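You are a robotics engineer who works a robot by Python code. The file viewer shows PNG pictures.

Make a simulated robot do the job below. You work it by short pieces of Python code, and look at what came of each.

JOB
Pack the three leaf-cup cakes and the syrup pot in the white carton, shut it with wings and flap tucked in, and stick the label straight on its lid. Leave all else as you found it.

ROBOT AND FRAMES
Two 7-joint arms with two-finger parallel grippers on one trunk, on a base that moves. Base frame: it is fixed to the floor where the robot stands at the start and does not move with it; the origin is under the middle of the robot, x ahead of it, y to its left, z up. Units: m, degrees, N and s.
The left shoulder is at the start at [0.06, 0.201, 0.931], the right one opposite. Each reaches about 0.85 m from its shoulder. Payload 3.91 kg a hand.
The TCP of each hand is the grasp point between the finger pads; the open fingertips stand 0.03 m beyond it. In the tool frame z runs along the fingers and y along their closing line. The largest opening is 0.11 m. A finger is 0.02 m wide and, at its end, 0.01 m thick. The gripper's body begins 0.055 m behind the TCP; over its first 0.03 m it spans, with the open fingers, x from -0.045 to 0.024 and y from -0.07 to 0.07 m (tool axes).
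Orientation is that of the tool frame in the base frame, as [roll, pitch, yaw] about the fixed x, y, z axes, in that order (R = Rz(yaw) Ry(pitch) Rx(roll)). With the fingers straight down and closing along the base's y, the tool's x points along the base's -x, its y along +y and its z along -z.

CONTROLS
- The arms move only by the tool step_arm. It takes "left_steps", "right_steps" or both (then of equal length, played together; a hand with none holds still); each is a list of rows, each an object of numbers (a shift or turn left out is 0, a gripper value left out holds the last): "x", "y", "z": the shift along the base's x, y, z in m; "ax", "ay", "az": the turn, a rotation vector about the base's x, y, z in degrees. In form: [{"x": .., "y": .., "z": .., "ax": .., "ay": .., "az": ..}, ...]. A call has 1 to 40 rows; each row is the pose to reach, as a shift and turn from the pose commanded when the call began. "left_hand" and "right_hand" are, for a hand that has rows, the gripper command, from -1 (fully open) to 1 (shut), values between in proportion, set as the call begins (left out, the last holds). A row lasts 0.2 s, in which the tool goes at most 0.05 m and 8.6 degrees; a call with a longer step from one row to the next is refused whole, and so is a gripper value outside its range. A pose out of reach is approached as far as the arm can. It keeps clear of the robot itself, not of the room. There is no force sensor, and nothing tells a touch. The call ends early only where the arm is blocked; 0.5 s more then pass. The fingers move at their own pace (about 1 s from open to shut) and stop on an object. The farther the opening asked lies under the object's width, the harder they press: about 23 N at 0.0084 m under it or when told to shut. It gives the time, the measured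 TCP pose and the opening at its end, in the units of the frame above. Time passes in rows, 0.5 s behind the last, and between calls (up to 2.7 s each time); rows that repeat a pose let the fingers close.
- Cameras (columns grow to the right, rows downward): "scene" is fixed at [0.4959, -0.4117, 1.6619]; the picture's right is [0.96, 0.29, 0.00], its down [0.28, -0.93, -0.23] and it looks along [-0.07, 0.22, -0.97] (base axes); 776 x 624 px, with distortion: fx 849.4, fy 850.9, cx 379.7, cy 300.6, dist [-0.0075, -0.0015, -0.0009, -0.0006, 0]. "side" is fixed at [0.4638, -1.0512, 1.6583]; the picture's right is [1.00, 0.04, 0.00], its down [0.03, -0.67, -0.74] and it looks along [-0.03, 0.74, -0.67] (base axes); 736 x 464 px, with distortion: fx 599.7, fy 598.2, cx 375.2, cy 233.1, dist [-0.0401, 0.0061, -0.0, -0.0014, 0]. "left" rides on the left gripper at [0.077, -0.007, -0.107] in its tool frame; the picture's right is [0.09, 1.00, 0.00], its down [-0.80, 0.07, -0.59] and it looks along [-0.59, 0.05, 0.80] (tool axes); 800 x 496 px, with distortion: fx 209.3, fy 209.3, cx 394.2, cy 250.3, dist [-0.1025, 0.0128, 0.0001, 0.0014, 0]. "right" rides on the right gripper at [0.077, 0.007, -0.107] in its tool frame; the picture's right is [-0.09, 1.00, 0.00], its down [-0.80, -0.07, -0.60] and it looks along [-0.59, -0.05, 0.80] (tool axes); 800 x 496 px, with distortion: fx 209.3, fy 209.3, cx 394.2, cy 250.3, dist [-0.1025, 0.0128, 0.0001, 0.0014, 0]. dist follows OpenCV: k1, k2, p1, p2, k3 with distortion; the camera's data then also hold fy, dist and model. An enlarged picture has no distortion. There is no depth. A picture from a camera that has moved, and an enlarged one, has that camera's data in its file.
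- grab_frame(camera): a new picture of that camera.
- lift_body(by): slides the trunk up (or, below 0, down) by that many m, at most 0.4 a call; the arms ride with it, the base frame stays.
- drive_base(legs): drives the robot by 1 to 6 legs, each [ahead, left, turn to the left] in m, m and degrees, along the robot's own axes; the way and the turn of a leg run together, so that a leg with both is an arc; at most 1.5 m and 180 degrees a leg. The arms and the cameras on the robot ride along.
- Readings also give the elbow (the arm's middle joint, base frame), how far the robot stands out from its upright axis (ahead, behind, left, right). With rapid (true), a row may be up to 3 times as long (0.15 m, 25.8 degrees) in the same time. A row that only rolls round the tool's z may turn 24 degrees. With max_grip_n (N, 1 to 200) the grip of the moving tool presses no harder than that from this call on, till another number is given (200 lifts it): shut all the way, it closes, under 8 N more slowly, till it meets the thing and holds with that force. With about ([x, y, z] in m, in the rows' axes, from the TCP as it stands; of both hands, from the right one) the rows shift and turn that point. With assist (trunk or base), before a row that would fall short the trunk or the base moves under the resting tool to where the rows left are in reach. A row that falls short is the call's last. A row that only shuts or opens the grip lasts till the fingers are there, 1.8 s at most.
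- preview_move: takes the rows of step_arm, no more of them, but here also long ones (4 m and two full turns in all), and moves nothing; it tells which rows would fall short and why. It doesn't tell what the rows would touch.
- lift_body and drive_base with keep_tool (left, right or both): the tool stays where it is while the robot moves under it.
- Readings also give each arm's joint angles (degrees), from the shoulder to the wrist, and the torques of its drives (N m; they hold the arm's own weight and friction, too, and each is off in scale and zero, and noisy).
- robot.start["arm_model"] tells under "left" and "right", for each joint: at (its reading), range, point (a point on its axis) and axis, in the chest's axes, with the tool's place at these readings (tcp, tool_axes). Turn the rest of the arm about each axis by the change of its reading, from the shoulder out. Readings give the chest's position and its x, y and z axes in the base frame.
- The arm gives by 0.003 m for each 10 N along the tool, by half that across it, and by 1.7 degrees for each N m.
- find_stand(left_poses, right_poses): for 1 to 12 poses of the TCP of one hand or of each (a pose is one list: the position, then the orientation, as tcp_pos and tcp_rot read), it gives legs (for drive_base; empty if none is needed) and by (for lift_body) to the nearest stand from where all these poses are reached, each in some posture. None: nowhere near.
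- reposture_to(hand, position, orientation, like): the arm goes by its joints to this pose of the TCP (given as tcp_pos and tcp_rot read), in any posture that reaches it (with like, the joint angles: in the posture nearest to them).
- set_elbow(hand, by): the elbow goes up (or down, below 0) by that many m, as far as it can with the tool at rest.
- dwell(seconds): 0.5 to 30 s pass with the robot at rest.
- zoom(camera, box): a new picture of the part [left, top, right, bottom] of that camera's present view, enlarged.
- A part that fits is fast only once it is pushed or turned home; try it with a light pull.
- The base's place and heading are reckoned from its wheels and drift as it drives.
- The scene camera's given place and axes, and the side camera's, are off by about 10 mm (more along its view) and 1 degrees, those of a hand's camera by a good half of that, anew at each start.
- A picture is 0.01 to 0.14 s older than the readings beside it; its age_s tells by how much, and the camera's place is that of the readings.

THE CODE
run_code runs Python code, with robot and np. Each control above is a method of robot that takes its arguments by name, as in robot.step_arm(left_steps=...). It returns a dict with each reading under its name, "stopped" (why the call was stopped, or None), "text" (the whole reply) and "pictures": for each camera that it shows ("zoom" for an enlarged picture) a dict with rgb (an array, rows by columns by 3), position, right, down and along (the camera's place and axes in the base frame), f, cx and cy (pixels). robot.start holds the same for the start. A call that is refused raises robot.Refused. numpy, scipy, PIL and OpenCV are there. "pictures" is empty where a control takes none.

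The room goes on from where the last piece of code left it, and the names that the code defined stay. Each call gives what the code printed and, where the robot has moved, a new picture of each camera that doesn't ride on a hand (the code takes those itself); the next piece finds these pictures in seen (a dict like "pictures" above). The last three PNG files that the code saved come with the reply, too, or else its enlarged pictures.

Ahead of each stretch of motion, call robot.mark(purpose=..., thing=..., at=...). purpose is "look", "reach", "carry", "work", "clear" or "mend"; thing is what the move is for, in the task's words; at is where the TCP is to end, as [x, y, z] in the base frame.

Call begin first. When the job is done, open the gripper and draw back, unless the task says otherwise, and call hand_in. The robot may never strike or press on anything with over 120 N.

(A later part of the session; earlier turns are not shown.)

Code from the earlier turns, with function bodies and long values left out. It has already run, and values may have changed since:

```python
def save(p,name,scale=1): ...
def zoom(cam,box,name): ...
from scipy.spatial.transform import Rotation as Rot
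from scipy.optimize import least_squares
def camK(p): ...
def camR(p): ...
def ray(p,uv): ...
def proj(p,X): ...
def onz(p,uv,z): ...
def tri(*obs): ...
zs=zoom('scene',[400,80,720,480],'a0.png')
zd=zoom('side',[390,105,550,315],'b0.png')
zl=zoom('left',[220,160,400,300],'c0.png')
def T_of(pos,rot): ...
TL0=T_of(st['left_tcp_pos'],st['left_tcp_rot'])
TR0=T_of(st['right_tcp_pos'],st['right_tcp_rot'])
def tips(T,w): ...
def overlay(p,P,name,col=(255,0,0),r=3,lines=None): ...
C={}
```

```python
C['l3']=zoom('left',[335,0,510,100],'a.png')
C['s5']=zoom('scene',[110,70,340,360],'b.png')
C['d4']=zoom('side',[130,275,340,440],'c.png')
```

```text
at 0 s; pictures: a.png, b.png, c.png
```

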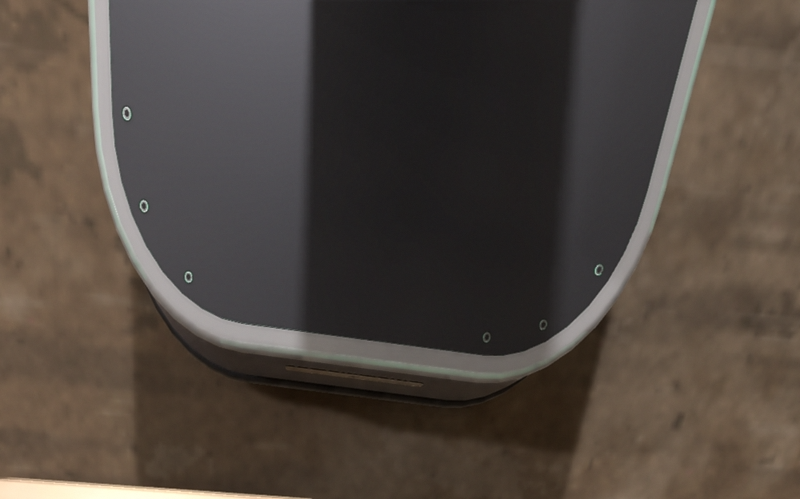

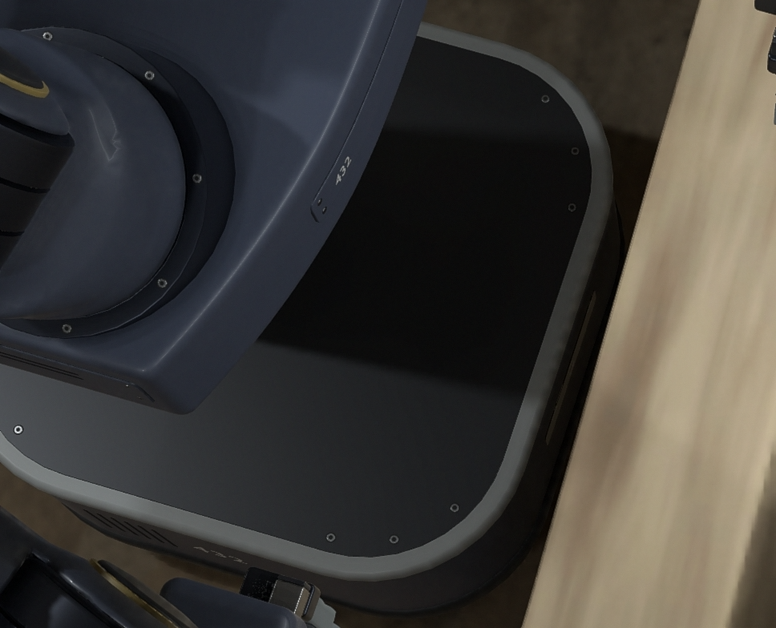

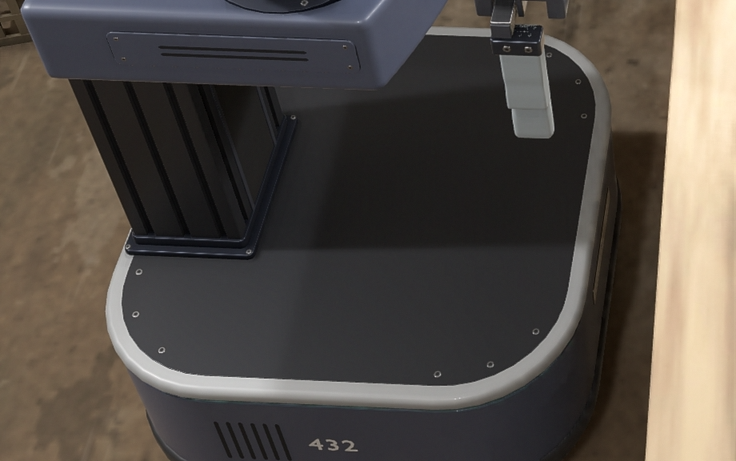

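```python
CAMS=['scene','side','left','right']
def camname(k): return {'s':'scene','d':'side','l':'left','r':'right'}[k[0]]
C['s0']=zs;C['d0']=zd;C['l0']=zl
OBS=[] # (pic key, uv, id, sigma px)
def ob(k,**kw):
    for i,uv in kw.items(): OBS.append((k,uv,i))
ob('s5',R1=(331,537.5),R2=(394,539.5),R3=(454.5,508),L3=(572,207.5),L2=(575,151),L1=(545.5,99),B1=(18,429.5))
ob('d4',R1=(437.5,374),R2=(490.5,365),R3=(536,331.5),L3=(584,116),L2=(578,81.5),L1=(549,54.5),B1=(161.5,350.5))
ob('l3',R1=(126.5,113.5),R2=(144,206),R3=(188.5,277),L3=(487,337.5),L2=(543.5,325),L1=(599,270))
ob('r3',R1=(151,211),R2=(160,282),R3=(195.5,329.5),L3=(479.5,311.5),L2=(538,287.5),L1=(600.5,225))
ob('d_tipR',L1=(391,208.5),L2=(454,266),L3=(466.5,340.5))
ob('s1',NLt=(79,101),FLi=(683,278),NLi=(90,139),FLf=(602,372))
ob('s2',NRt=(55,151),NRb=(46,190),FRb=(596,329),NRi=(79,128),FRi=(641,270),TrF=(460,427))
ob('d1',NLt=(194,39),NRt=(210,339),NRb=(205,431),FRb=(499,434),FLi=(454,49),NLi=(202,48),NRi=(219,327),FRi=(510,329),FLf=(438,140),RW=(571,235))
ob('s2',RW=(725,468))
ob('l0',NLt=(680,180),NRt=(153,146),NLb=(683,121),NRb=(238,98),NLi=(661,180),NRi=(179,155))
ob('r2',NLt=(408,228),NLb=(277,130),StF=(357,396),StP=(569,236))
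ob('r1',NRb=(669,299),pot=(448,302),TrN=(601,185))
ob('s3',StF=(685,423),StP=(62,236),StC=(694,168),LW=(336,441))
ob('d2',StF=(562,289),StP=(114,257),StC=(506,177),LW=(332,97))
ob('s4',pot=(334.5,438),TrN=(249,79))
ob('d3',pot=(175.5,161),TrN=(60,35),TrF=(685,39))
ob('l1',pot=(526,203),TrN=(653,130))
# tool-fixed: screws of the -y finger (scrA at larger tool x), led; fingertip
TOBS=[]
def tob(k,T,**kw):
    for i,uv in kw.items(): TOBS.append((k,uv,i,T))
tob('s_tipL',TL0,scA=(297,349),scB=(380.5,372),led=(335,87.5))
tob('d_tipL',TL0,scA=(324,206),scB=(361.5,207),led=(324,61.5))
tob('d_tipR',TR0,scA=(299.5,196),scB=(346,198),led=(288,33.5))
tob('l2',TL0,tPa=(124,149),tPb=(97,233))
tob('l0',TL0,tMa=(461,184),tMb=(470,258))
tob('r1',TR0,tMa=(77,110),tMb=(107,194),tPa=(704,54),tPb=(689,149))
def corr(p,d):
    q=dict(p);R=camR(p)
    q['position']=np.array(p['position'])+R.T@d[:3]
    R2=Rot.from_rotvec(d[3:]).as_matrix()@R
    q['right'],q['down'],q['along']=R2;return q
def pin(p,X):
    c=camR(p)@(X-p['position']); return np.array([p['f']*c[0]/c[2]+p['cx'],p.get('fy',p['f'])*c[1]/c[2]+p['cy']])
F0={'scene':849.4,'side':599.7,'left':209.3,'right':209.3}
def solve(verbose=True):
    ids=sorted({o[2] for o in OBS}); ids=[i for i in ids if sum(o[2]==i for o in OBS)>1]
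    X0=[tri(*[(C[o[0]],o[1]) for o in OBS if o[2]==i])[0] for i in ids]
    x0=np.r_[np.zeros(24),np.ravel(X0),[.006,-.07,-.04, .012,-.07,-.09, .0095,.03]]
    def unpack(x):
        D={c:x[6*j:6*j+6] for j,c in enumerate(CAMS)}
        P={i:x[24+3*j:27+3*j] for j,i in enumerate(ids)}
        e=x[24+3*len(ids):]
        TP=dict(scA=e[:3],scB=e[:3]*[-1,1,1],led=e[3:6],tPa=np.array([e[6],.055,e[7]]),tPb=np.array([-e[6],.055,e[7]]),tMa=np.array([e[6],-.055,e[7]]),tMb=np.array([-e[6],-.055,e[7]]))
        return D,P,TP,e
    def res(x,det=False):
        D,P,TP,e=unpack(x);r=[];lab=[]
        cc={k:corr(C[k],D[camname(k)]) for k in {o[0] for o in OBS+TOBS}}
        for k,uv,i in OBS:
            if i in P: r+=list((pin(cc[k],P[i])-uv)/2.);lab.append((k,i))
        for k,uv,i,T in TOBS:
            s=2.+0.0008*C[k]['f']/np.linalg.norm(T[:3,3]-C[k]['position'])*(k[0] in 'sd')
            r+=list((pin(cc[k],T[:3,:3]@TP[i]+T[:3,3])-uv)/s);lab.append((k,i))
        if det: return [(l,np.round(r[2*j:2*j+2],1)) for j,l in enumerate(lab) if np.hypot(*r[2*j:2*j+2])>1.5]
        for c in CAMS:
            k=1 if c in('scene','side') else .55
            r+=list(D[c][:3]/(np.array([.007,.007,.012])*k))+list(D[c][3:]/np.radians(.7*k))
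        for a,b in(('R1','L1'),('R2','L2'),('R3','L3')):
            r+=[(P[a][2]-P[b][2])/.001,(P[a][2]-P['R1'][2])/.001,(P[a][0]-P[b][0])/.002,(P[a][1]+P[b][1])/.003]
        r+=[(P['B1'][2]-P['R1'][2])/.001]
        for a in('NRt','FLi','NLi','NRi','FRi'): r.append((P[a][2]-P['NLt'][2])/.001)
        for a in('NRb','FRb'): r.append((P[a][2]-P['NLb'][2])/.001)
        r+=list((P['NLt'][:2]-P['NLb'][:2])/.002)+list((P['NRt'][:2]-P['NRb'][:2])/.002)
        r+=[(e[6]-.0095)/.001,(e[7]-.03)/.001]
        return np.array(r)
    s=least_squares(res,x0,loss='soft_l1',x_scale=.01)
    D,P,TP,e=unpack(s.x)
    if verbose:
        print('cost',s.cost,len(s.fun))
        for c in CAMS: print(c,D[c][:3],np.degrees(D[c][3:]))
        for i in ids: print(i,P[i])
        print(e); print(res(s.x,True))
    return D,P,TP
D,PT,TP=solve()
```

```text
cost 87.61764391900411 240
scene [-0.0005  0.0053 -0.0184] [-0.5656 -0.089  -0.2712]
side [-0.0027 -0.0007  0.0095] [0.3435 0.52   0.2387]
left [-0.0012  0.0023 -0.0069] [-0.2545 -0.873  -0.0866]
right [-0.0035 -0.0064  0.0081] [ 0.157   0.0592 -0.2823]
B1 [-0.1672 -0.1935  0.2372]
FLf [ 0.6317 -0.0654  0.7994]
FLi [ 0.634  -0.0648  0.8675]
FRb [ 0.6468 -0.29    0.7978]
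FRi [ 0.6425 -0.2831  0.8674]
L1 [0.1534 0.2069 0.2371]
L2 [0.1922 0.169  0.2368]
L3 [0.2052 0.1196 0.2368]
LW [ 0.6346 -0.0103  0.9847]
NLb [ 0.4876 -0.0624  0.798 ]
NLi [ 0.4914 -0.0712  0.8678]
NLt [ 0.4867 -0.0626  0.8675]
NRb [ 0.4964 -0.2962  0.7981]
NRi [ 0.5001 -0.2882  0.8664]
NRt [ 0.4959 -0.296   0.8672]
R1 [ 0.1064 -0.2064  0.2372]
R2 [ 0.1555 -0.193   0.237 ]
R3 [ 0.1938 -0.1544  0.237 ]
RW [ 0.6481 -0.3378  0.9842]
StC [0.7553 0.2191 0.7971]
StF [0.7683 0.1355 0.7975]
StP [0.5777 0.1359 0.8077]
TrF [ 0.6169 -0.327   0.8146]
TrN [ 0.4174 -0.3354  0.814 ]
pot [ 0.4559 -0.3991  0.8332]
[ 0.0055 -0.071  -0.0474  0.0059 -0.057  -0.0878  0.0096  0.03  ]
[(('l0', 'NLt'), array([ 0.7, -4.5])), (('l0', 'NRi'), array([-1.6,  0.2])), (('r1', 'TrN'), array([ 1.6, -0.5])), (('d3', 'TrF'), array([-1.7,  0. ])), (('l1', 'pot'), array([-0. ,  1.8])), (('l1', 'TrN'), array([-2.2,  0.5]))]
at 0 s; pictures: none, as the robot has not moved
```

```python
EXTRA=[]
def solve(verbose=True):
    ids=sorted({o[2] for o in OBS}); ids=[i for i in ids if sum(o[2]==i for o in OBS)>1]
    X0=[tri(*[(C[o[0]],o[1]) for o in OBS if o[2]==i])[0] for i in ids]
    x0=np.r_[np.zeros(24),np.ravel(X0),[.006,-.07,-.04, .012,-.07,-.09, .0095,.03]]
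    def unpack(x):
        D={c:x[6*j:6*j+6] for j,c in enumerate(CAMS)}
        P={i:x[24+3*j:27+3*j] for j,i in enumerate(ids)}
        e=x[24+3*len(ids):]
        TP=dict(scA=e[:3],scB=e[:3]*[-1,1,1],led=e[3:6],tPa=np.array([e[6],.055,e[7]]),tPb=np.array([-e[6],.055,e[7]]),tMa=np.array([e[6],-.055,e[7]]),tMb=np.array([-e[6],-.055,e[7]]))
        return D,P,TP,e
    def res(x,det=False):
        D,P,TP,e=unpack(x);r=[];lab=[]
        cc={k:corr(C[k],D[camname(k)]) for k in {o[0] for o in OBS+TOBS}}
        for k,uv,i in OBS:
            if i in P: r+=list((pin(cc[k],P[i])-uv)/2.);lab.append((k,i))
        for k,uv,i,T in TOBS:
            s=2.+0.0008*C[k]['f']/np.linalg.norm(T[:3,3]-C[k]['position'])*(k[0] in 'sd')
            r+=list((pin(cc[k],T[:3,:3]@TP[i]+T[:3,3])-uv)/s);lab.append((k,i))
        if det: return [(l,np.round(r[2*j:2*j+2],1)) for j,l in enumerate(lab) if np.hypot(*r[2*j:2*j+2])>1.5]
        for c in CAMS:
            k=1 if c in('scene','side') else .55
            r+=list(D[c][:3]/(np.array([.007,.007,.012])*k))+list(D[c][3:]/np.radians(.7*k))
        for a in('R2','R3','L1','L2','L3','B1'): r.append((P[a][2]-P['R1'][2])/.001)
        for a in('NRt','FLi','NLi','NRi','FRi'): r.append((P[a][2]-P['NLt'][2])/.001)
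        for a in('NRb','FRb'): r.append((P[a][2]-P['NLb'][2])/.001)
        r+=list((P['NLt'][:2]-P['NLb'][:2])/.002)+list((P['NRt'][:2]-P['NRb'][:2])/.002)
        r+=[(e[6]-.0095)/.001,(e[7]-.03)/.001]
        return np.array(r)
    s=least_squares(res,x0,loss='soft_l1',x_scale=.01)
    D,P,TP,e=unpack(s.x)
    if verbose:
        print('cost',s.cost,len(s.fun))
        for c in CAMS: print(c,D[c][:3],np.degrees(D[c][3:]))
        for i in ids: print(i,P[i])
        print(e); print(res(s.x,True))
    return D,P,TP
OBS=[o for o in OBS if not(o[0]=='l0' and o[2]=='NLt')]
D,PT,TP=solve()
def cz(cam,box,name=None):
    z=robot.zoom(camera=cam,box=box)['pictures']['zoom']
    if name: save(z,name)
    q=corr(z,D[cam]); q['raw']=z; return q
def cg(cam):
    z=robot.grab_frame(camera=cam)['pictures'][cam]; q=corr(z,D[cam]); q['raw']=z; return q
CC=lambda k:corr(C[k],D[camname(k)])
```

```text
cost 15.600763768308932 231
scene [-0.0011  0.0015 -0.0183] [-0.2483 -0.0953 -0.4094]
side [-0.0056 -0.0007  0.0127] [0.3602 0.3682 0.1801]
left [ 0.0005  0.0022 -0.0064] [-0.2297 -0.3562  0.1037]
right [-0.003  -0.0069  0.0079] [ 0.3484  0.2428 -0.336 ]
B1 [-0.1605 -0.1985  0.2488]
FLf [ 0.6315 -0.0681  0.8009]
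FLi [ 0.6339 -0.0668  0.8681]
FRb [ 0.6463 -0.2919  0.7993]
FRi [ 0.642  -0.2845  0.8681]
L1 [0.1587 0.1966 0.2488]
L2 [0.1968 0.1588 0.2488]
L3 [0.2095 0.1101 0.2488]
LW [ 0.6345 -0.0115  0.9843]
NLb [ 0.4877 -0.0646  0.7994]
NLi [ 0.4916 -0.0728  0.8683]
NLt [ 0.4867 -0.0643  0.8681]
NRb [ 0.4961 -0.2977  0.7998]
NRi [ 0.4998 -0.2895  0.8675]
NRt [ 0.4956 -0.2973  0.8683]
R1 [ 0.1102 -0.2111  0.2488]
R2 [ 0.1587 -0.1984  0.2487]
R3 [ 0.1968 -0.1603  0.2488]
RW [ 0.6475 -0.3385  0.9842]
StC [0.7548 0.2138 0.7993]
StF [0.7679 0.1312 0.7992]
StP [0.578  0.1324 0.8088]
TrF [ 0.6162 -0.3287  0.8163]
TrN [ 0.4172 -0.3366  0.8156]
pot [ 0.4553 -0.4003  0.8352]
[ 0.0055 -0.0707 -0.0467  0.0062 -0.0561 -0.0864  0.0096  0.03  ]
[(('l1', 'pot'), array([0.8, 1.5])), (('l1', 'TrN'), array([-1.5,  0.4]))]
at 0 s; pictures: none, as the robot has not moved
```

```python
zp=cz('scene',[370,485,465,585],'a.png')
zw=cz('side',[385,380,505,455],'b.png')
zr=cz('right',[300,245,440,330],'c.png')
```

```text
at 0 s; pictures: a.png, b.png, c.png
```

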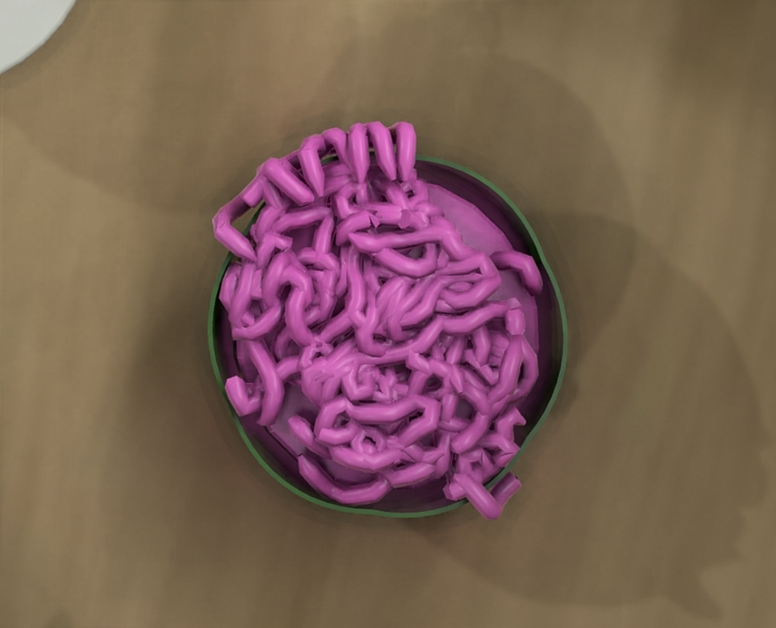

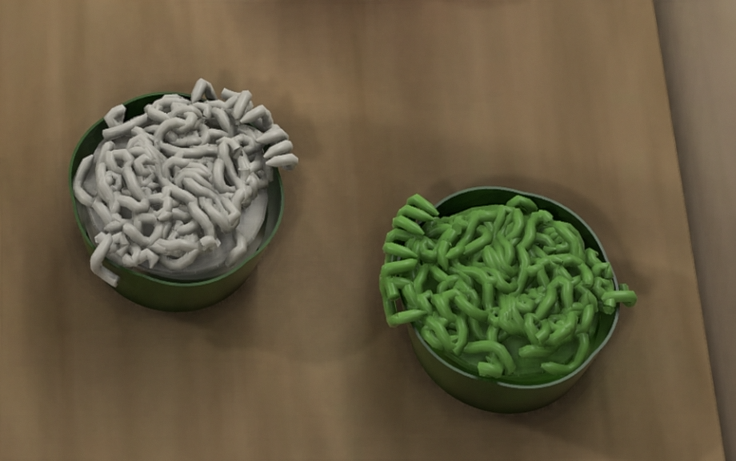

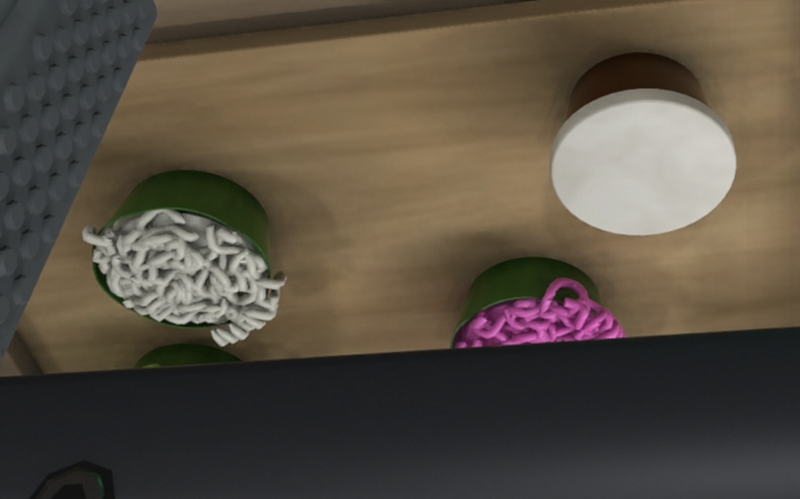

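```python
def fitcirc(obs,x0,fixz=None):
    def res(x):
        z=x[2] if fixz is None else fixz
        r=[]
        for p,uvs in obs:
            for uv in uvs: r.append(np.linalg.norm(onz(p,uv,z)[:2]-x[:2])-x[3])
        if fixz is not None: r.append(x[2]-fixz)
        return r
    s=least_squares(res,x0); return s.x,np.abs(s.fun).max()
d3=CC('d3')
pk=fitcirc([(zp,[(208,330),(240,435),(300,497),(400,518),(465,506),(540,422),(568,340),(535,228),(480,175),(420,156),(225,257)]),(d3,[(370,295),(395,345),(470,371),(520,358),(556,300),(535,255),(480,222)])],[.55,-.44,.83,.028]);print('pink',pk)
zr_=pk[0][2]
wh=fitcirc([(zw,[(70,175),(88,128),(150,94),(283,200),(262,250),(215,278),(170,284),(125,272),(78,215)])],[.5,-.55,.83,.028],zr_);print('white',wh)
gr=fitcirc([(zw,[(440,202),(490,187),(550,199),(598,240),(620,305),(595,355),(530,387),(480,380),(430,350)])],[.5,-.55,.83,.028],zr_);print('green',gr)
s4=CC('s4')
po=fitcirc([(s4,[(201,438),(334,302),(468,438),(334,574)]),(d3,[(90,161),(175,93),(261,161),(175,229)])],[.455,-.4,.835,.025]);print('pot',po)
def circ(x,y,z,r,n=40): 
    a=np.linspace(0,2*np.pi,n,endpoint=False);return np.c_[x+r*np.cos(a),y+r*np.sin(a),np.full(n,z)]
P=np.vstack([circ(*c[0]) for c in(pk,wh,gr,po)]+[circ(c[0][0],c[0][1],.806,.022) for c in(pk,wh,gr)]+[circ(po[0][0],po[0][1],.806,.019)])
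overlay(zr,P,'a.png',r=1);overlay(CC('l1'),P,'b.png',r=1);overlay(cz('side',[360,305,520,464]),P,'c.png',r=1)
print('tray top edge', tri((CC('r1'),(574,177)),(d3,(60,76))), onz(CC('r1'),(300,207),.806),onz(d3,(54,400),.806))
```

```text
pink (array([ 0.5411, -0.4398,  0.8282,  0.0274]), np.float64(0.0007262073888379683))
white (array([ 0.491 , -0.5439,  0.8282,  0.0273]), np.float64(0.0007022851377908139))
green (array([ 0.5735, -0.5676,  0.8282,  0.0273]), np.float64(0.0004553321478660312))
pot (array([ 0.4555, -0.4001,  0.8355,  0.0259]), np.float64(7.15526426019776e-05))
tray top edge (array([ 0.4176, -0.3466,  0.8083]), array([0.0002, 0.0002])) [ 0.4236 -0.4569  0.806 ] [ 0.422  -0.4672  0.806 ]
at 0 s; pictures: a.png, b.png, c.png
```

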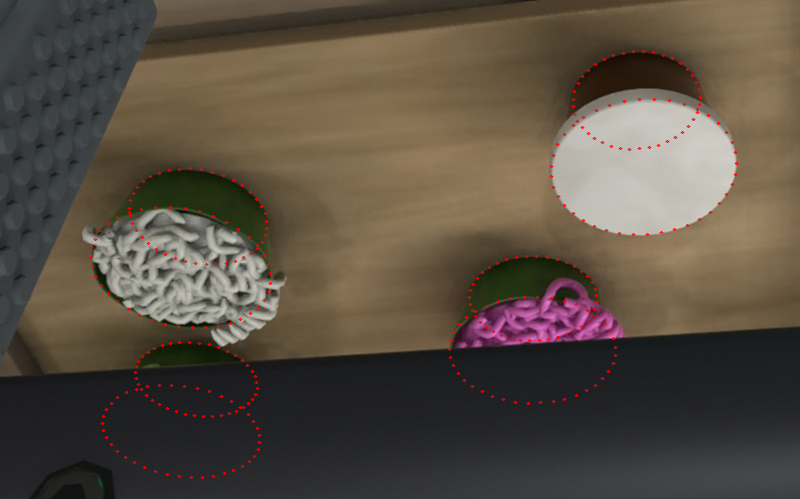

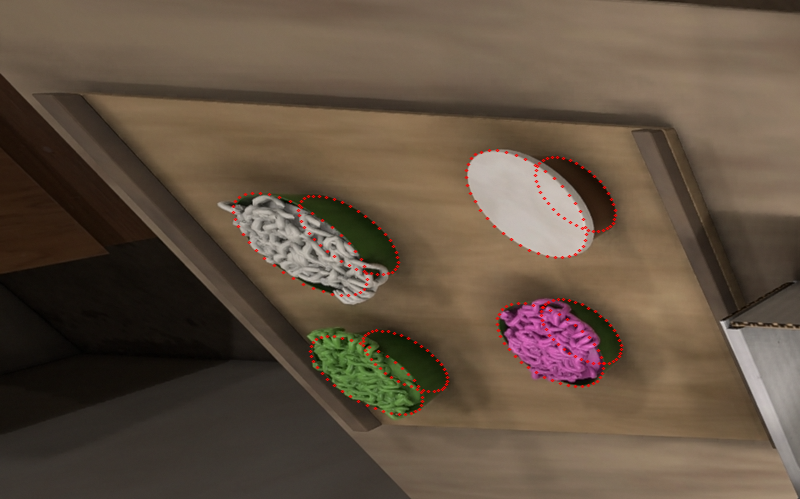

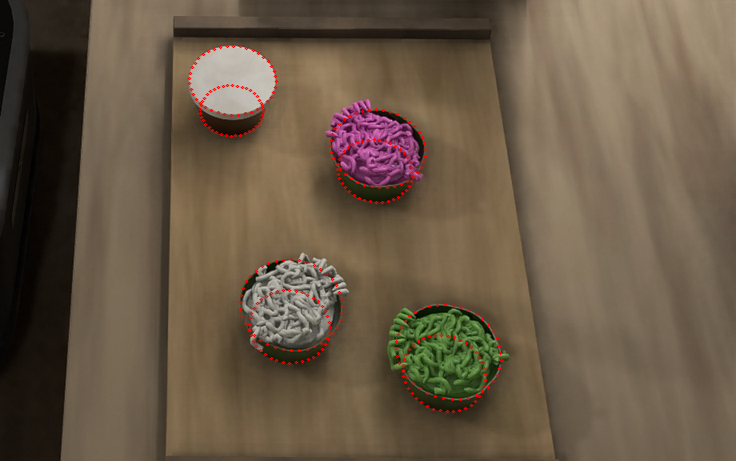

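```python
BY=np.radians(2.2);BO=np.array([.5662,-.1780,0])
RB=Rot.from_rotvec([0,0,BY]).as_matrix()
toB=lambda X:(np.array(X)-BO)@RB
fromB=lambda X:np.array(X,float)@RB.T+BO
for i in('NLt','NRt','NLi','NRi','FLi','FRi','FRb','FLf','LW','RW'): print(i,toB(PT[i]))
a1=cz('scene',[570,85,720,225]);b1=cz('scene',[520,335,680,475])
a2=cz('side',[460,115,540,190],'a.png');b2=cz('side',[460,185,550,290],'b.png')
def onu(p,uv,u):
    o,v=ray(p,uv);o=toB(o);v=v@RB;return o+v*(u-o[0])/v[0]
for n,uv in dict(Lwtop=(434,58),Lwbot=(355,173),Lnotch=(419,279),flapL0=(428,285),flapLtop=(506,189),hingeL=(232,512)).items(): print(n,onu(a1,uv,.073))
for n,uv in dict(Rwtop=(320,558),Rwbot=(253,570),Rw2=(243,520),Rw3=(234,440),Rw4=(237,360),Rnotch=(411,231),flapR0=(429,195),flapR1=(487,162),flapR2=(522,111),flapR3=(538,63),hingeR=(245,320)).items(): print(n,onu(b1,uv,.073))
```

```text
NLt [-0.075   0.1167  0.8681]
NRt [-0.0752 -0.1165  0.8683]
NLi [-0.0705  0.108   0.8683]
NRi [-0.0707 -0.1088  0.8675]
FLi [0.0719 0.1085 0.8681]
FRi [ 0.0716 -0.1093  0.8681]
FRb [ 0.0756 -0.1168  0.7993]
FLf [0.0694 0.1073 0.8009]
LW [0.0747 0.1637 0.9843]
RW [ 0.0751 -0.1635  0.9842]
Lwtop [0.073  0.1626 0.9854]
Lwbot [0.073  0.1628 0.9324]
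Lnotch [0.073  0.1035 1.009 ]
flapL0 [0.073  0.0986 1.0171]
flapLtop [0.073  0.0975 1.0611]
hingeL [0.073  0.1068 0.8734]
Rwtop [ 0.073  -0.1639  0.9864]
Rwbot [ 0.073  -0.1636  0.9311]
Rw2 [ 0.073  -0.1526  0.9121]
Rw3 [ 0.073  -0.1343  0.8868]
Rw4 [ 0.073  -0.1159  0.8727]
Rnotch [ 0.073  -0.1061  1.0075]
flapR0 [ 0.073  -0.1007  1.0158]
flapR1 [ 0.073  -0.1004  1.0521]
flapR2 [ 0.073  -0.0943  1.0686]
flapR3 [ 0.073 -0.087  1.073]
hingeR [ 0.073  -0.1072  0.8726]
at 0 s; pictures: a.png, b.png
```

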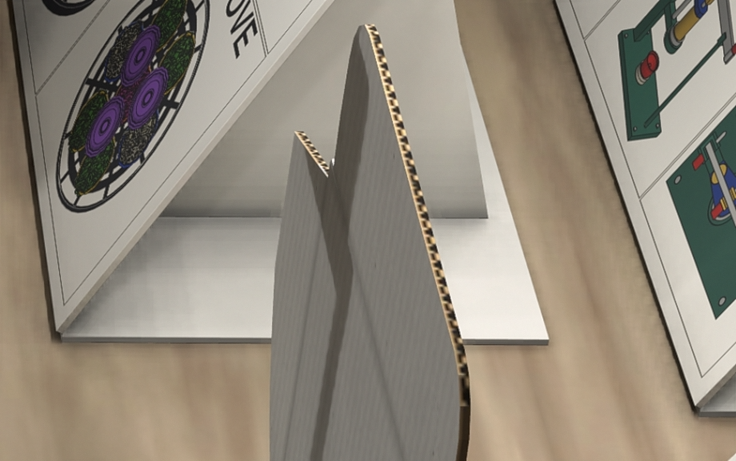

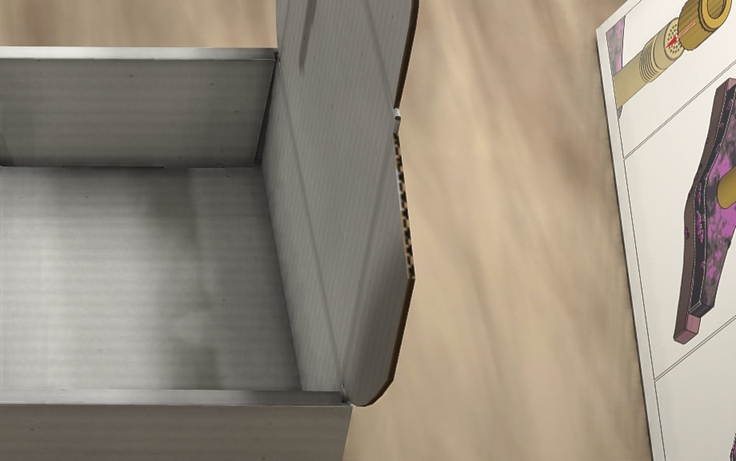

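```python
from scipy.spatial.transform import Slerp
R0=np.diag([-1.,1,-1])
def rz(a): return Rot.from_rotvec([0,0,np.radians(a)]).as_matrix()
def ry(a): return Rot.from_rotvec([0,np.radians(a),0]).as_matrix()
def rx(a): return Rot.from_rotvec([np.radians(a),0,0]).as_matrix()
def ori(yaw=0,tilt=0): return rz(yaw)@ry(-tilt)@R0
def rpy(R): return list(Rot.from_matrix(R).as_euler('xyz',degrees=True))
def pose6(P): return [float(v) for v in list(P[0])+rpy(P[1])]
CMD={'left':(TL0[:3,3].copy(),TL0[:3,:3].copy()),'right':(TR0[:3,3].copy(),TR0[:3,:3].copy())}
LAST=robot.start
def meas(h,r=None):
    r=r or LAST;T=T_of(r[h+'_tcp_pos'],r[h+'_tcp_rot']);return T[:3,3],T[:3,:3]
def lerp(A,B,t):
    return A[0]+(B[0]-A[0])*t, Rot.from_rotvec(Rot.from_matrix(B[1]@A[1].T).as_rotvec()*t).as_matrix()@A[1]
def pdist(A,B): return np.linalg.norm(A[0]-B[0]),np.degrees(Rot.from_matrix(B[1]@A[1].T).magnitude())
def dense(W,blend=.04):
    W=[(np.array(p,float),R) for p,R in W];out=[W[0]];cur=W[0]
    for i in range(1,len(W)):
        if i<len(W)-1:
            b=blend[i-1] if hasattr(blend,'__len__') else blend
            la=max(pdist(W[i-1],W[i])[0],1e-6);lb=max(pdist(W[i],W[i+1])[0],1e-6)
            a=lerp(W[i],W[i-1],min(b/la,.5 if i>1 else .8));c=lerp(W[i],W[i+1],min(b/lb,.5 if i<len(W)-2 else .8))
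            out+=[lerp(cur,a,t) for t in np.linspace(0,1,21)[1:]]
            out+=[lerp(lerp(a,W[i],t),lerp(W[i],c,t),t) for t in np.linspace(0,1,21)[1:]];cur=c
        else: out+=[lerp(cur,W[i],t) for t in np.linspace(0,1,21)[1:]]
    return out
def sample(Dn,v=.04,w=7.5,n=None,ein=2,eout=3):
    s=np.r_[0,np.cumsum([max(d/v,a/w) for d,a in(pdist(A,B) for A,B in zip(Dn,Dn[1:]))])]
    def prof(n):
        k=np.arange(n);return np.minimum(1,np.minimum((k+1)/(ein+1),(n-k)/(eout+1)))
    if n is None:
        n=1
        while prof(n).sum()<s[-1]: n+=1
    q=np.cumsum(prof(n));q=q/q[-1]*s[-1];out=[]
    for x in q:
        j=min(max(np.searchsorted(s,x)-1,0),len(Dn)-2);out.append(lerp(Dn[j],Dn[j+1],min(1,(x-s[j])/max(s[j+1]-s[j],1e-9))))
    return out
def path(h,W,blend=.04,**k): return sample(dense([CMD[h]]+list(W),blend),**k)
def rows(h,Ps,base=None):
    p0,Q=base or CMD[h];o=[]
    for p,R in Ps:
        d=p-p0;a=np.degrees(Rot.from_matrix(R@Q.T).as_rotvec())
        o.append(dict(x=float(d[0]),y=float(d[1]),z=float(d[2]),ax=float(a[0]),ay=float(a[1]),az=float(a[2])))
    return o
gw=lambda w:float(np.clip(1-w/.055,-1,1))
def report(r,hs=('left','right')):
    print('t',r.get('time_s'),'stopped',r['stopped'],'chest z',r['chest position'][2])
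    for h in hs:
        m=meas(h,r);print(h,m[0],'err mm',np.round((m[0]-CMD[h][0])*1000,1),'deg %.1f'%pdist(m,CMD[h])[1],'w',r[h+'_grip_width'],'q',r[h+'_joint angles'],'elb',r[h+'_elbow'])
def go(left=None,right=None,lw=None,rw=None,quiet=False,**kw):
    global LAST
    Ps={'left':left,'right':right};n=max(len(v) for v in Ps.values() if v);a={}
    for h,w in(('left',lw),('right',rw)):
        if not Ps[h] and w is not None: Ps[h]=[CMD[h]]
        if Ps[h]:
            Ps[h]=list(Ps[h])+[Ps[h][-1]]*(n-len(Ps[h]));a[h+'_steps']=rows(h,Ps[h])
            if w is not None: a[h+'_hand']=gw(w)
    r=robot.step_arm(**a,**kw);LAST=r
    for h in Ps:
        if Ps[h]: CMD[h]=Ps[h][-1]
    if not quiet or r['stopped']: report(r,[h for h in Ps if Ps[h]])
    if r['stopped']: print(r['text']);raise RuntimeError('stopped')
    return r
def prev(left=None,right=None):
    a={};n=max(len(v) for v in(left,right) if v)
    for h,P in(('left',left),('right',right)):
        if P: a[h+'_steps']=rows(h,list(P)+[P[-1]]*(n-len(P)))
    r=robot.preview_move(**a);print(r['text']);return r
def graspP(xy,yaw,tilt=15,zc=.826,ztip=.815):
    R=ori(yaw,tilt);d=R[:,2];k=.03-(zc-ztip)/np.cos(np.radians(tilt))
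    return np.array([xy[0],xy[1],zc])-k*d,R
up=lambda P,dz:(P[0]+[0,0,dz],P[1])
G=graspP(gr[0][:2],0)
PR=path('right',[up(G,.085),G],blend=.06)
PL=path('left',[(np.array([.50,.11,1.08]),ori(-30,10))],n=len(PR))
print(len(PR));prev(PL,PR)
# wing grips
HU,HZ=.0745,.869
def wingP(side,alpha,phi,s=.122,w=.047,tau=20):
    # side +1 left, -1 right; alpha fold of wing; phi lid angle; hand leans outward by tau in the wing's plane
    Rl=ry(-(90-phi)); Rw=rz(side*(alpha-90))
    p=np.array([HU,0,HZ])+Rl@(np.array([0,side*.105,0])+Rw@np.array([-w,0,s]))
    return fromB(p),RB@Rl@Rw@ori(0,tau)
for tau in(10,20,30):
    print(tau,robot.find_stand(left_poses=[pose6(wingP(1,a,f,tau=tau)) for a,f in((0,90),(50,90),(115,90),(97,40))],right_poses=[pose6(wingP(-1,a,f,tau=tau)) for a,f in((0,90),(50,90),(115,90),(97,40))])['text'])
```

```text
12
every row is in reach
10 legs: [[0.075, -0.075, 0.0]]
by: 0.2
20 legs: [[0.075, -0.075, 0.0]]
by: 0.2
30 legs: [[0.075, -0.15, 0.0]]
by: 0.2
at 0 s; pictures: scene, side
```

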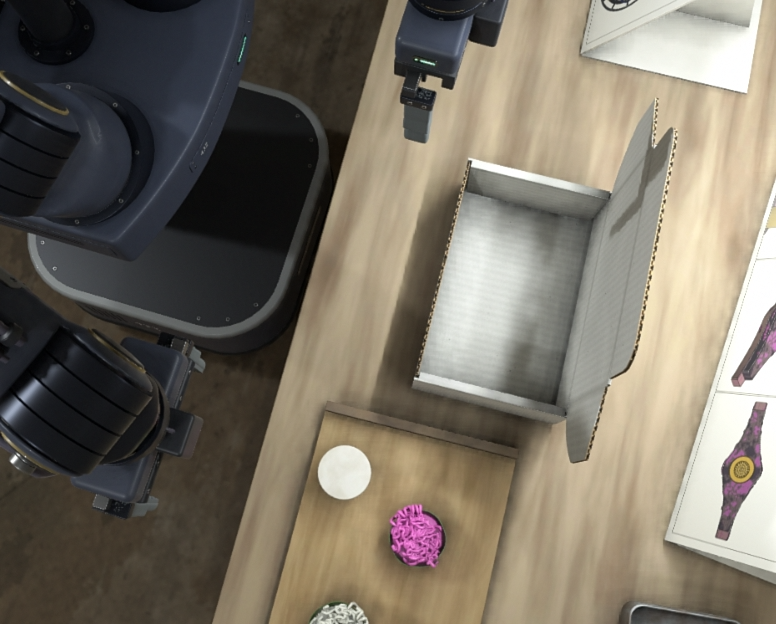

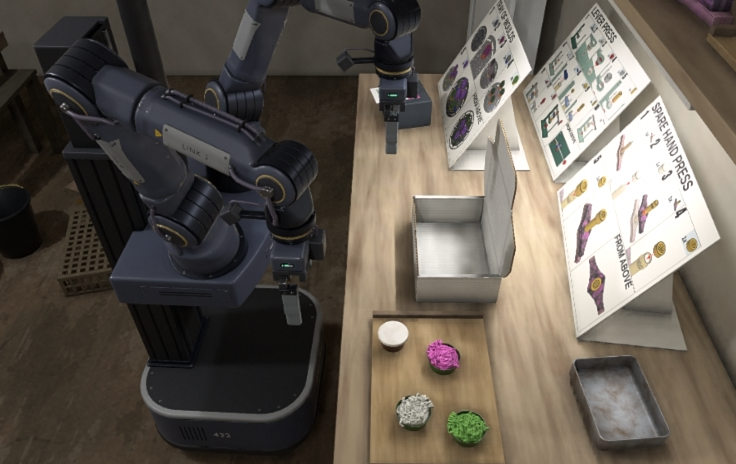

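```python
AM=robot.start['arm_model']
def fk(h,q,full=False):
    m=AM[h];R=np.eye(3);t=np.zeros(3);pts=[]
    for j in range(7):
        p=np.array(m['point'][j]);a=np.array(m['axis'][j]);a/=np.linalg.norm(a)
        pts.append(R@p+t)
        Q=Rot.from_rotvec(a*np.radians(q[j]-m['at'][j])).as_matrix()
        t=t+R@(p-Q@p);R=R@Q
    P=R@np.array(m['tcp'])+t;O=R@np.array(m['tool_axes']).T
    return (P,O,np.array(pts)) if full else (P,O)
def ik(h,P,q0,chest=(0,0,.9306),yaw=0):
    m=AM[h];lo,hi=np.array(m['range']).T;Q=rz(-yaw)
    p=Q@(P[0]-np.array(chest));R=Q@P[1];q0=np.clip(q0,lo+1,hi-1)
    def res(q):
        a,b=fk(h,q);return np.r_[(a-p)*1000,Rot.from_matrix(b@R.T).as_rotvec()*200,(q-q0)*.01,.05*np.maximum(0,np.maximum(lo+12-q,q-hi+12))]
    s=least_squares(res,q0,bounds=(lo,hi));return s.x,np.linalg.norm(s.fun[:3]),np.linalg.norm(s.fun[3:6])/200*57.3
def chain(h,Ps,chest=(0,0,.9306),q=None,yaw=0):
    q=np.array(LAST[h+'_joint angles'] if q is None else q,float)
    for P in Ps:
        q,e,a=ik(h,P,q,chest,yaw);pts=fk(h,q,True)[2]@rz(yaw).T+chest
        print(h[0],np.round(P[0],3),np.round(q),'err %.1f %.1f'%(e,a),'elb',np.round(pts[3],2),'wr',np.round(pts[5],2))
    return q
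for ch in((0,0,.93),(0,0,1.08),(0.06,-.1,1.03)):
  print(ch)
  for h,sd in(('left',1),('right',-1)):
    chain(h,[wingP(sd,a,f,tau=20) for a,f in((0,90),(50,90),(115,90),(97,65),(97,40))],ch)
```

```text
(0, 0, 0.93)
l [ 0.635 -0.023  0.991] [-21.  67.   8.  13.  -8.  99. -65.] err 0.0 0.0 elb [0.35 0.14 1.09] wr [0.63 0.05 1.18]
l [ 0.599 -0.041  0.991] [-33.  48.  -7.  52.  -9.  69. -10.] err 0.0 0.0 elb [0.27 0.15 1.19] wr [0.54 0.   1.18]
l [ 0.595 -0.092  0.991] [-45.  65. -24.  30. -12.  88.  59.] err 0.0 0.0 elb [0.27 0.04 1.14] wr [ 0.53 -0.12  1.18]
l [ 0.543 -0.08   0.96 ] [-67.  48. -35.  84. -34.  39.  71.] err 0.0 0.0 elb [0.16 0.06 1.22] wr [ 0.4  -0.09  1.11]
l [ 0.513 -0.081  0.912] [-78.  58. -40. 104. -94.  35. 145.] err 0.0 0.0 elb [0.12 0.   1.2 ] wr [ 0.32 -0.1   0.98]
r [ 0.646 -0.327  0.991] [  10.   62.    7.    2.   -7.  114. -101.] err 11.8 3.1 elb [ 0.35 -0.3   1.06] wr [ 0.63 -0.39  1.18]
r [ 0.61  -0.312  0.991] [  5.  35.  -4.  53.  -2.  77. -53.] err 0.0 0.0 elb [ 0.25 -0.31  1.19] wr [ 0.56 -0.36  1.18]
r [ 0.601 -0.262  0.991] [-22.  33. -26.  67. -15.  65.  25.] err 0.0 0.0 elb [ 0.23 -0.23  1.22] wr [ 0.54 -0.23  1.18]
r [ 0.551 -0.278  0.96 ] [-21.  13. -26. 105. -25.  18.  15.] err 0.0 0.0 elb [ 0.13 -0.29  1.25] wr [ 0.41 -0.27  1.11]
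r [ 0.521 -0.279  0.912] [-17.  18. -32. 128. -16. -37.   4.] err 0.0 0.0 elb [ 0.16 -0.28  1.24] wr [ 0.33 -0.28  0.98]
(0, 0, 1.08)
l [ 0.635 -0.023  0.991] [-11.  66.  17.  44. -17.  72. -64.] err 0.0 0.0 elb [0.36 0.19 1.23] wr [0.63 0.05 1.18]
l [ 0.599 -0.041  0.991] [-27.  54.  -4.  69. -13.  46.  -7.] err 0.0 0.0 elb [0.3  0.15 1.31] wr [0.54 0.   1.18]
l [ 0.595 -0.092  0.991] [-47.  69. -27.  52. -10.  64.  65.] err 0.0 0.0 elb [0.27 0.03 1.27] wr [ 0.53 -0.12  1.18]
l [ 0.543 -0.08   0.96 ] [-72.  69. -48.  92. -17.  16.  72.] err 0.0 0.0 elb [ 0.16 -0.04  1.3 ] wr [ 0.4  -0.09  1.11]
l [ 0.513 -0.081  0.912] [-95. 108. -68. 102.   7.  -2.  91.] err 0.0 0.0 elb [ 0.03 -0.13  1.09] wr [ 0.32 -0.1   0.98]
r [ 0.646 -0.327  0.991] [  18.   62.   15.   28.  -13.   92. -103.] err 0.0 0.0 elb [ 0.34 -0.34  1.2 ] wr [ 0.65 -0.4   1.18]
r [ 0.61  -0.312  0.991] [ 14.  40.   2.  70.  -5.  54. -55.] err 0.0 0.0 elb [ 0.27 -0.34  1.3 ] wr [ 0.56 -0.36  1.18]
r [ 0.601 -0.262  0.991] [-23.  43. -36.  82.  -4.  40.  21.] err 0.0 0.0 elb [ 0.27 -0.2   1.34] wr [ 0.54 -0.23  1.18]
r [ 0.551 -0.278  0.96 ] [-12.  32. -28. 114. -19. -11.  12.] err 0.0 0.0 elb [ 0.23 -0.26  1.36] wr [ 0.41 -0.27  1.11]
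r [ 0.521 -0.279  0.912] [ -1.  48. -26. 126. -16. -67.   6.] err 0.0 0.0 elb [ 0.31 -0.27  1.29] wr [ 0.33 -0.28  0.98]
(0.06, -0.1, 1.03)
l [ 0.635 -0.023  0.991] [ -0.  46.  20.  68. -16.  68. -67.] err 0.0 0.0 elb [0.36 0.18 1.25] wr [0.63 0.05 1.18]
l [ 0.599 -0.041  0.991] [-18.  34.   2.  89. -18.  46. -10.] err 0.0 0.0 elb [0.3  0.14 1.31] wr [0.54 0.   1.18]
l [ 0.595 -0.092  0.991] [-48.  46. -25.  81. -20.  56.  65.] err 0.0 0.0 elb [0.28 0.01 1.31] wr [ 0.53 -0.12  1.18]
l [ 0.543 -0.08   0.96 ] [-80.  53. -58. 115. -25.   8.  71.] err 0.0 0.0 elb [ 0.17 -0.08  1.31] wr [ 0.4  -0.09  1.11]
l [ 0.513 -0.081  0.912] [-99.  97. -67. 128.   7. -20.  82.] err 0.0 0.0 elb [ 0.06 -0.22  1.11] wr [ 0.32 -0.1   0.98]
r [ 0.646 -0.327  0.991] [ 15.  44.  21.  61. -14.  78. -88.] err 0.0 0.0 elb [ 0.35 -0.44  1.24] wr [ 0.65 -0.4   1.18]
r [ 0.61  -0.312  0.991] [  6.  28.   7.  88. -13.  50. -37.] err 0.0 0.0 elb [ 0.28 -0.42  1.31] wr [ 0.56 -0.36  1.18]
r [ 0.601 -0.262  0.991] [-31.  32. -22.  92. -26.  47.  49.] err 0.0 0.0 elb [ 0.27 -0.31  1.33] wr [ 0.54 -0.23  1.18]
r [ 0.551 -0.278  0.96 ] [ -10.   20.    0.  126. -113.   24.  113.] err 0.0 0.0 elb [ 0.23 -0.39  1.34] wr [ 0.41 -0.27  1.11]
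r [ 0.521 -0.279  0.912] [  29.   46.   37.  141. -164.   76.  138.] err 4.3 2.6 elb [ 0.33 -0.49  1.21] wr [ 0.33 -0.27  0.99]
at 0 s; pictures: none, as the robot has not moved
```

```python
def mark(p,t,at): robot.mark(purpose=p,thing=t,at=[float(v) for v in at])
G=graspP(gr[0][:2],2.2)
full=path('right',[up(G,.085),G],blend=.06,v=.035)
k=max(i for i,P in enumerate(full) if P[0][2]>G[0][2]+.05)
PR=path('right',[up(G,.085),up(G,.045)],blend=.04,v=.038)
PL=path('left',[(np.array([.50,.11,1.08]),ori(-30,10))],n=len(PR))
mark('reach','green leaf-cup cake',G[0])
r=go(PL,PR,lw=.04,rw=.078)
z=cz('right',[290,170,510,310],'a.png')
overlay(z,np.vstack([circ(*gr[0]),circ(gr[0][0],gr[0][1],.807,.022)]),'a.png',r=1)
print(r['text'])
```

```text
t 3.6 stopped None chest z 0.9307
left [0.5013 0.1104 1.0791] err mm [ 1.3  0.4 -0.9] deg 0.3 w 0.0401 q [-26.2, 24.0, -2.2, 66.5, -16.3, 87.9, -6.7] elb [0.1841, 0.2495, 1.242]
right [ 0.5685 -0.5672  0.8886] err mm [-0.2  0.6 -0.4] deg 0.3 w 0.0781 q [30.4, 42.3, -5.3, 43.6, -4.0, 70.7, -37.7] elb [0.2551, -0.393, 1.1258]
time_s: 3.6
left_tcp_pos: [0.5013, 0.1104, 1.0791]
left_tcp_rot: [-179.9, 9.8, 150.2]
left_grip_width: 0.0401
left_joint angles: [-26.2, 24.0, -2.2, 66.5, -16.3, 87.9, -6.7]
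left_joint torques: [-3.68, -10.34, 1.57, -6.17, 0.07, 0.05, 0.11]
left_elbow: [0.1841, 0.2495, 1.242]
right_tcp_pos: [0.5685, -0.5672, 0.8886]
right_tcp_rot: [-179.8, 15.0, -178.0]
right_grip_width: 0.0781
right_joint angles: [30.4, 42.3, -5.3, 43.6, -4.0, 70.7, -37.7]
right_joint torques: [-5.24, -19.31, 0.84, -6.43, 0.1, -0.26, 0.02]
right_elbow: [0.2551, -0.393, 1.1258]
left joints allow a turn about the tool's z of: [170.0, -190.0]
right joints allow a turn about the tool's z of: [220.0, -140.0]
trunk travel left (down, up): [-0.375, 0.215]
robot x, y, heading: [-0.0003, 0.0008, 0.0]
stands out: [0.598, 0.287, 0.323, 0.624]
chest position: [0.0007, -0.0005, 0.9307]
chest axes: [[1.0, 0.0, -0.0021], [0.0, 1.0, 0.001], [0.0021, -0.001, 1.0]]
at 4 s; pictures: scene, side, a.png
```

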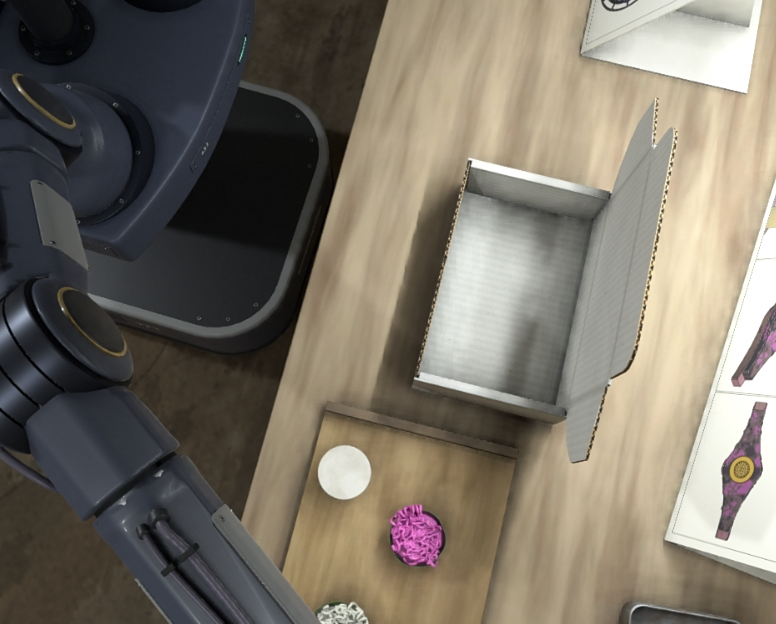

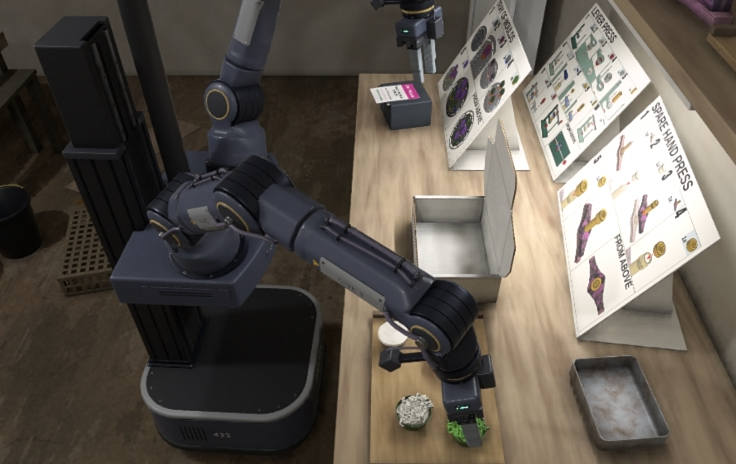

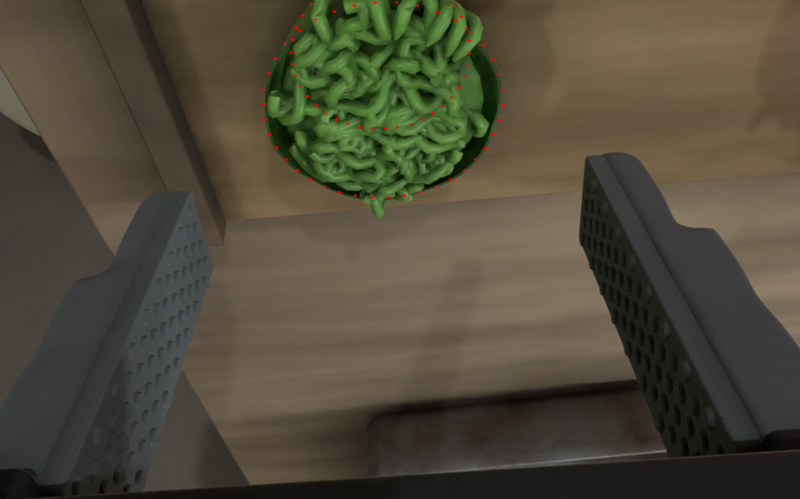

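```python
go(right=path('right',[G],v=.025,ein=1,eout=2))
go(rw=0,max_grip_n=5)
cz('right',[290,170,510,310],'a.png'); cz('side',[410,375,530,460],'b.png')
```

```text
t 4.9 stopped None chest z 0.9307
right [ 0.5693 -0.5673  0.8441] err mm [0.6 0.5 0.1] deg 0.3 w 0.0781 q [31.7, 44.1, -5.1, 48.0, -3.7, 64.4, -38.4] elb [0.2641, -0.3993, 1.1179]
Traceback (most recent call last):
  File "code20", line 3, in <module>
    go(rw=0,max_grip_n=5)
    ~~^^^^^^^^^^^^^^^^^^^
  File "code17", line 53, in go
    Ps={'left':left,'right':right};n=max(len(v) for v in Ps.values() if v);a={}
                                     ~~~^^^^^^^^^^^^^^^^^^^^^^^^^^^^^^^^^^
ValueError: max() iterable argument is empty
at 5 s; pictures: scene, side
```

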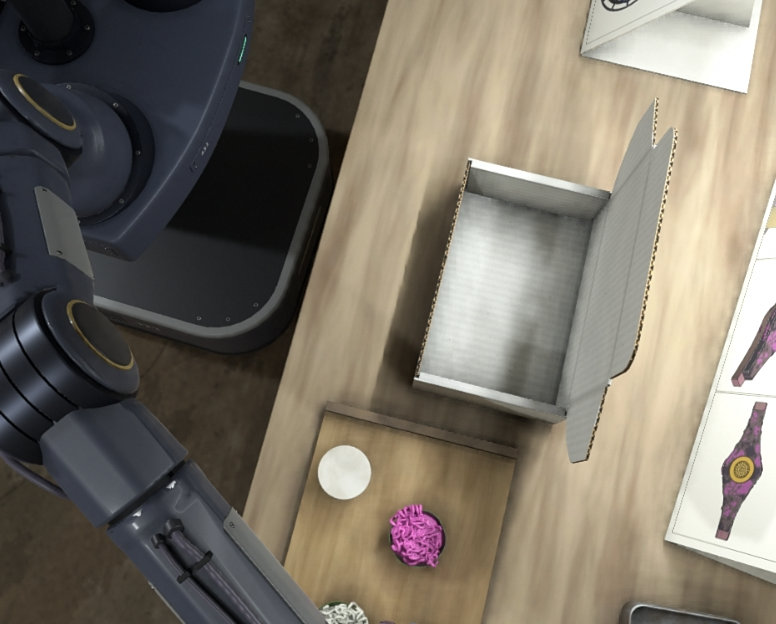

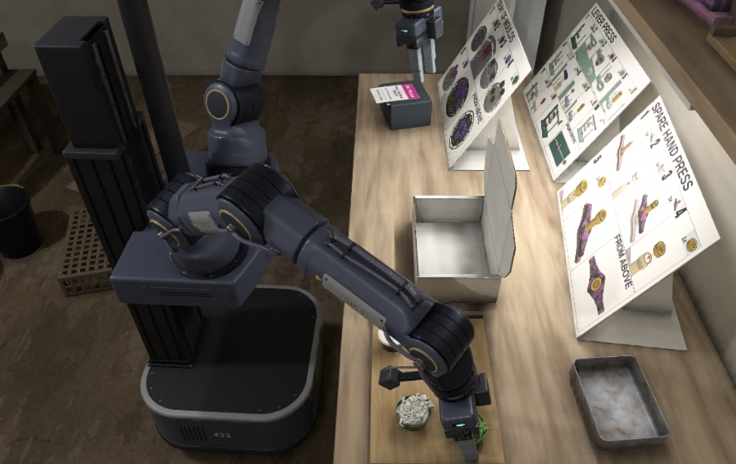

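```python
def go(left=None,right=None,lw=None,rw=None,quiet=False,**kw):
    global LAST
    Ps={'left':left,'right':right};n=max([len(v) for v in Ps.values() if v]+[1]);a={}
    for h,w in(('left',lw),('right',rw)):
        if not Ps[h] and w is not None: Ps[h]=[CMD[h]]
        if Ps[h]:
            Ps[h]=list(Ps[h])+[Ps[h][-1]]*(n-len(Ps[h]));a[h+'_steps']=rows(h,Ps[h])
            if w is not None: a[h+'_hand']=gw(w)
    r=robot.step_arm(**a,**kw);LAST=r
    for h in Ps:
        if Ps[h]: CMD[h]=Ps[h][-1]
    if not quiet or r['stopped']: report(r,[h for h in Ps if Ps[h]])
    if r['stopped']: print(r['text']);raise RuntimeError('stopped')
    return r
go(rw=0,max_grip_n=5)
cz('right',[290,170,510,310],'a.png'); cz('side',[410,375,530,460],'b.png')
```

```text
t 7.0 stopped None chest z 0.9307
right [ 0.5687 -0.5668  0.8445] err mm [0.  1.  0.5] deg 0.3 w 0.0546 q [31.8, 44.1, -5.0, 48.1, -3.6, 64.3, -38.5] elb [0.2641, -0.3993, 1.1179]
at 7 s; pictures: scene, side, a.png, b.png
```

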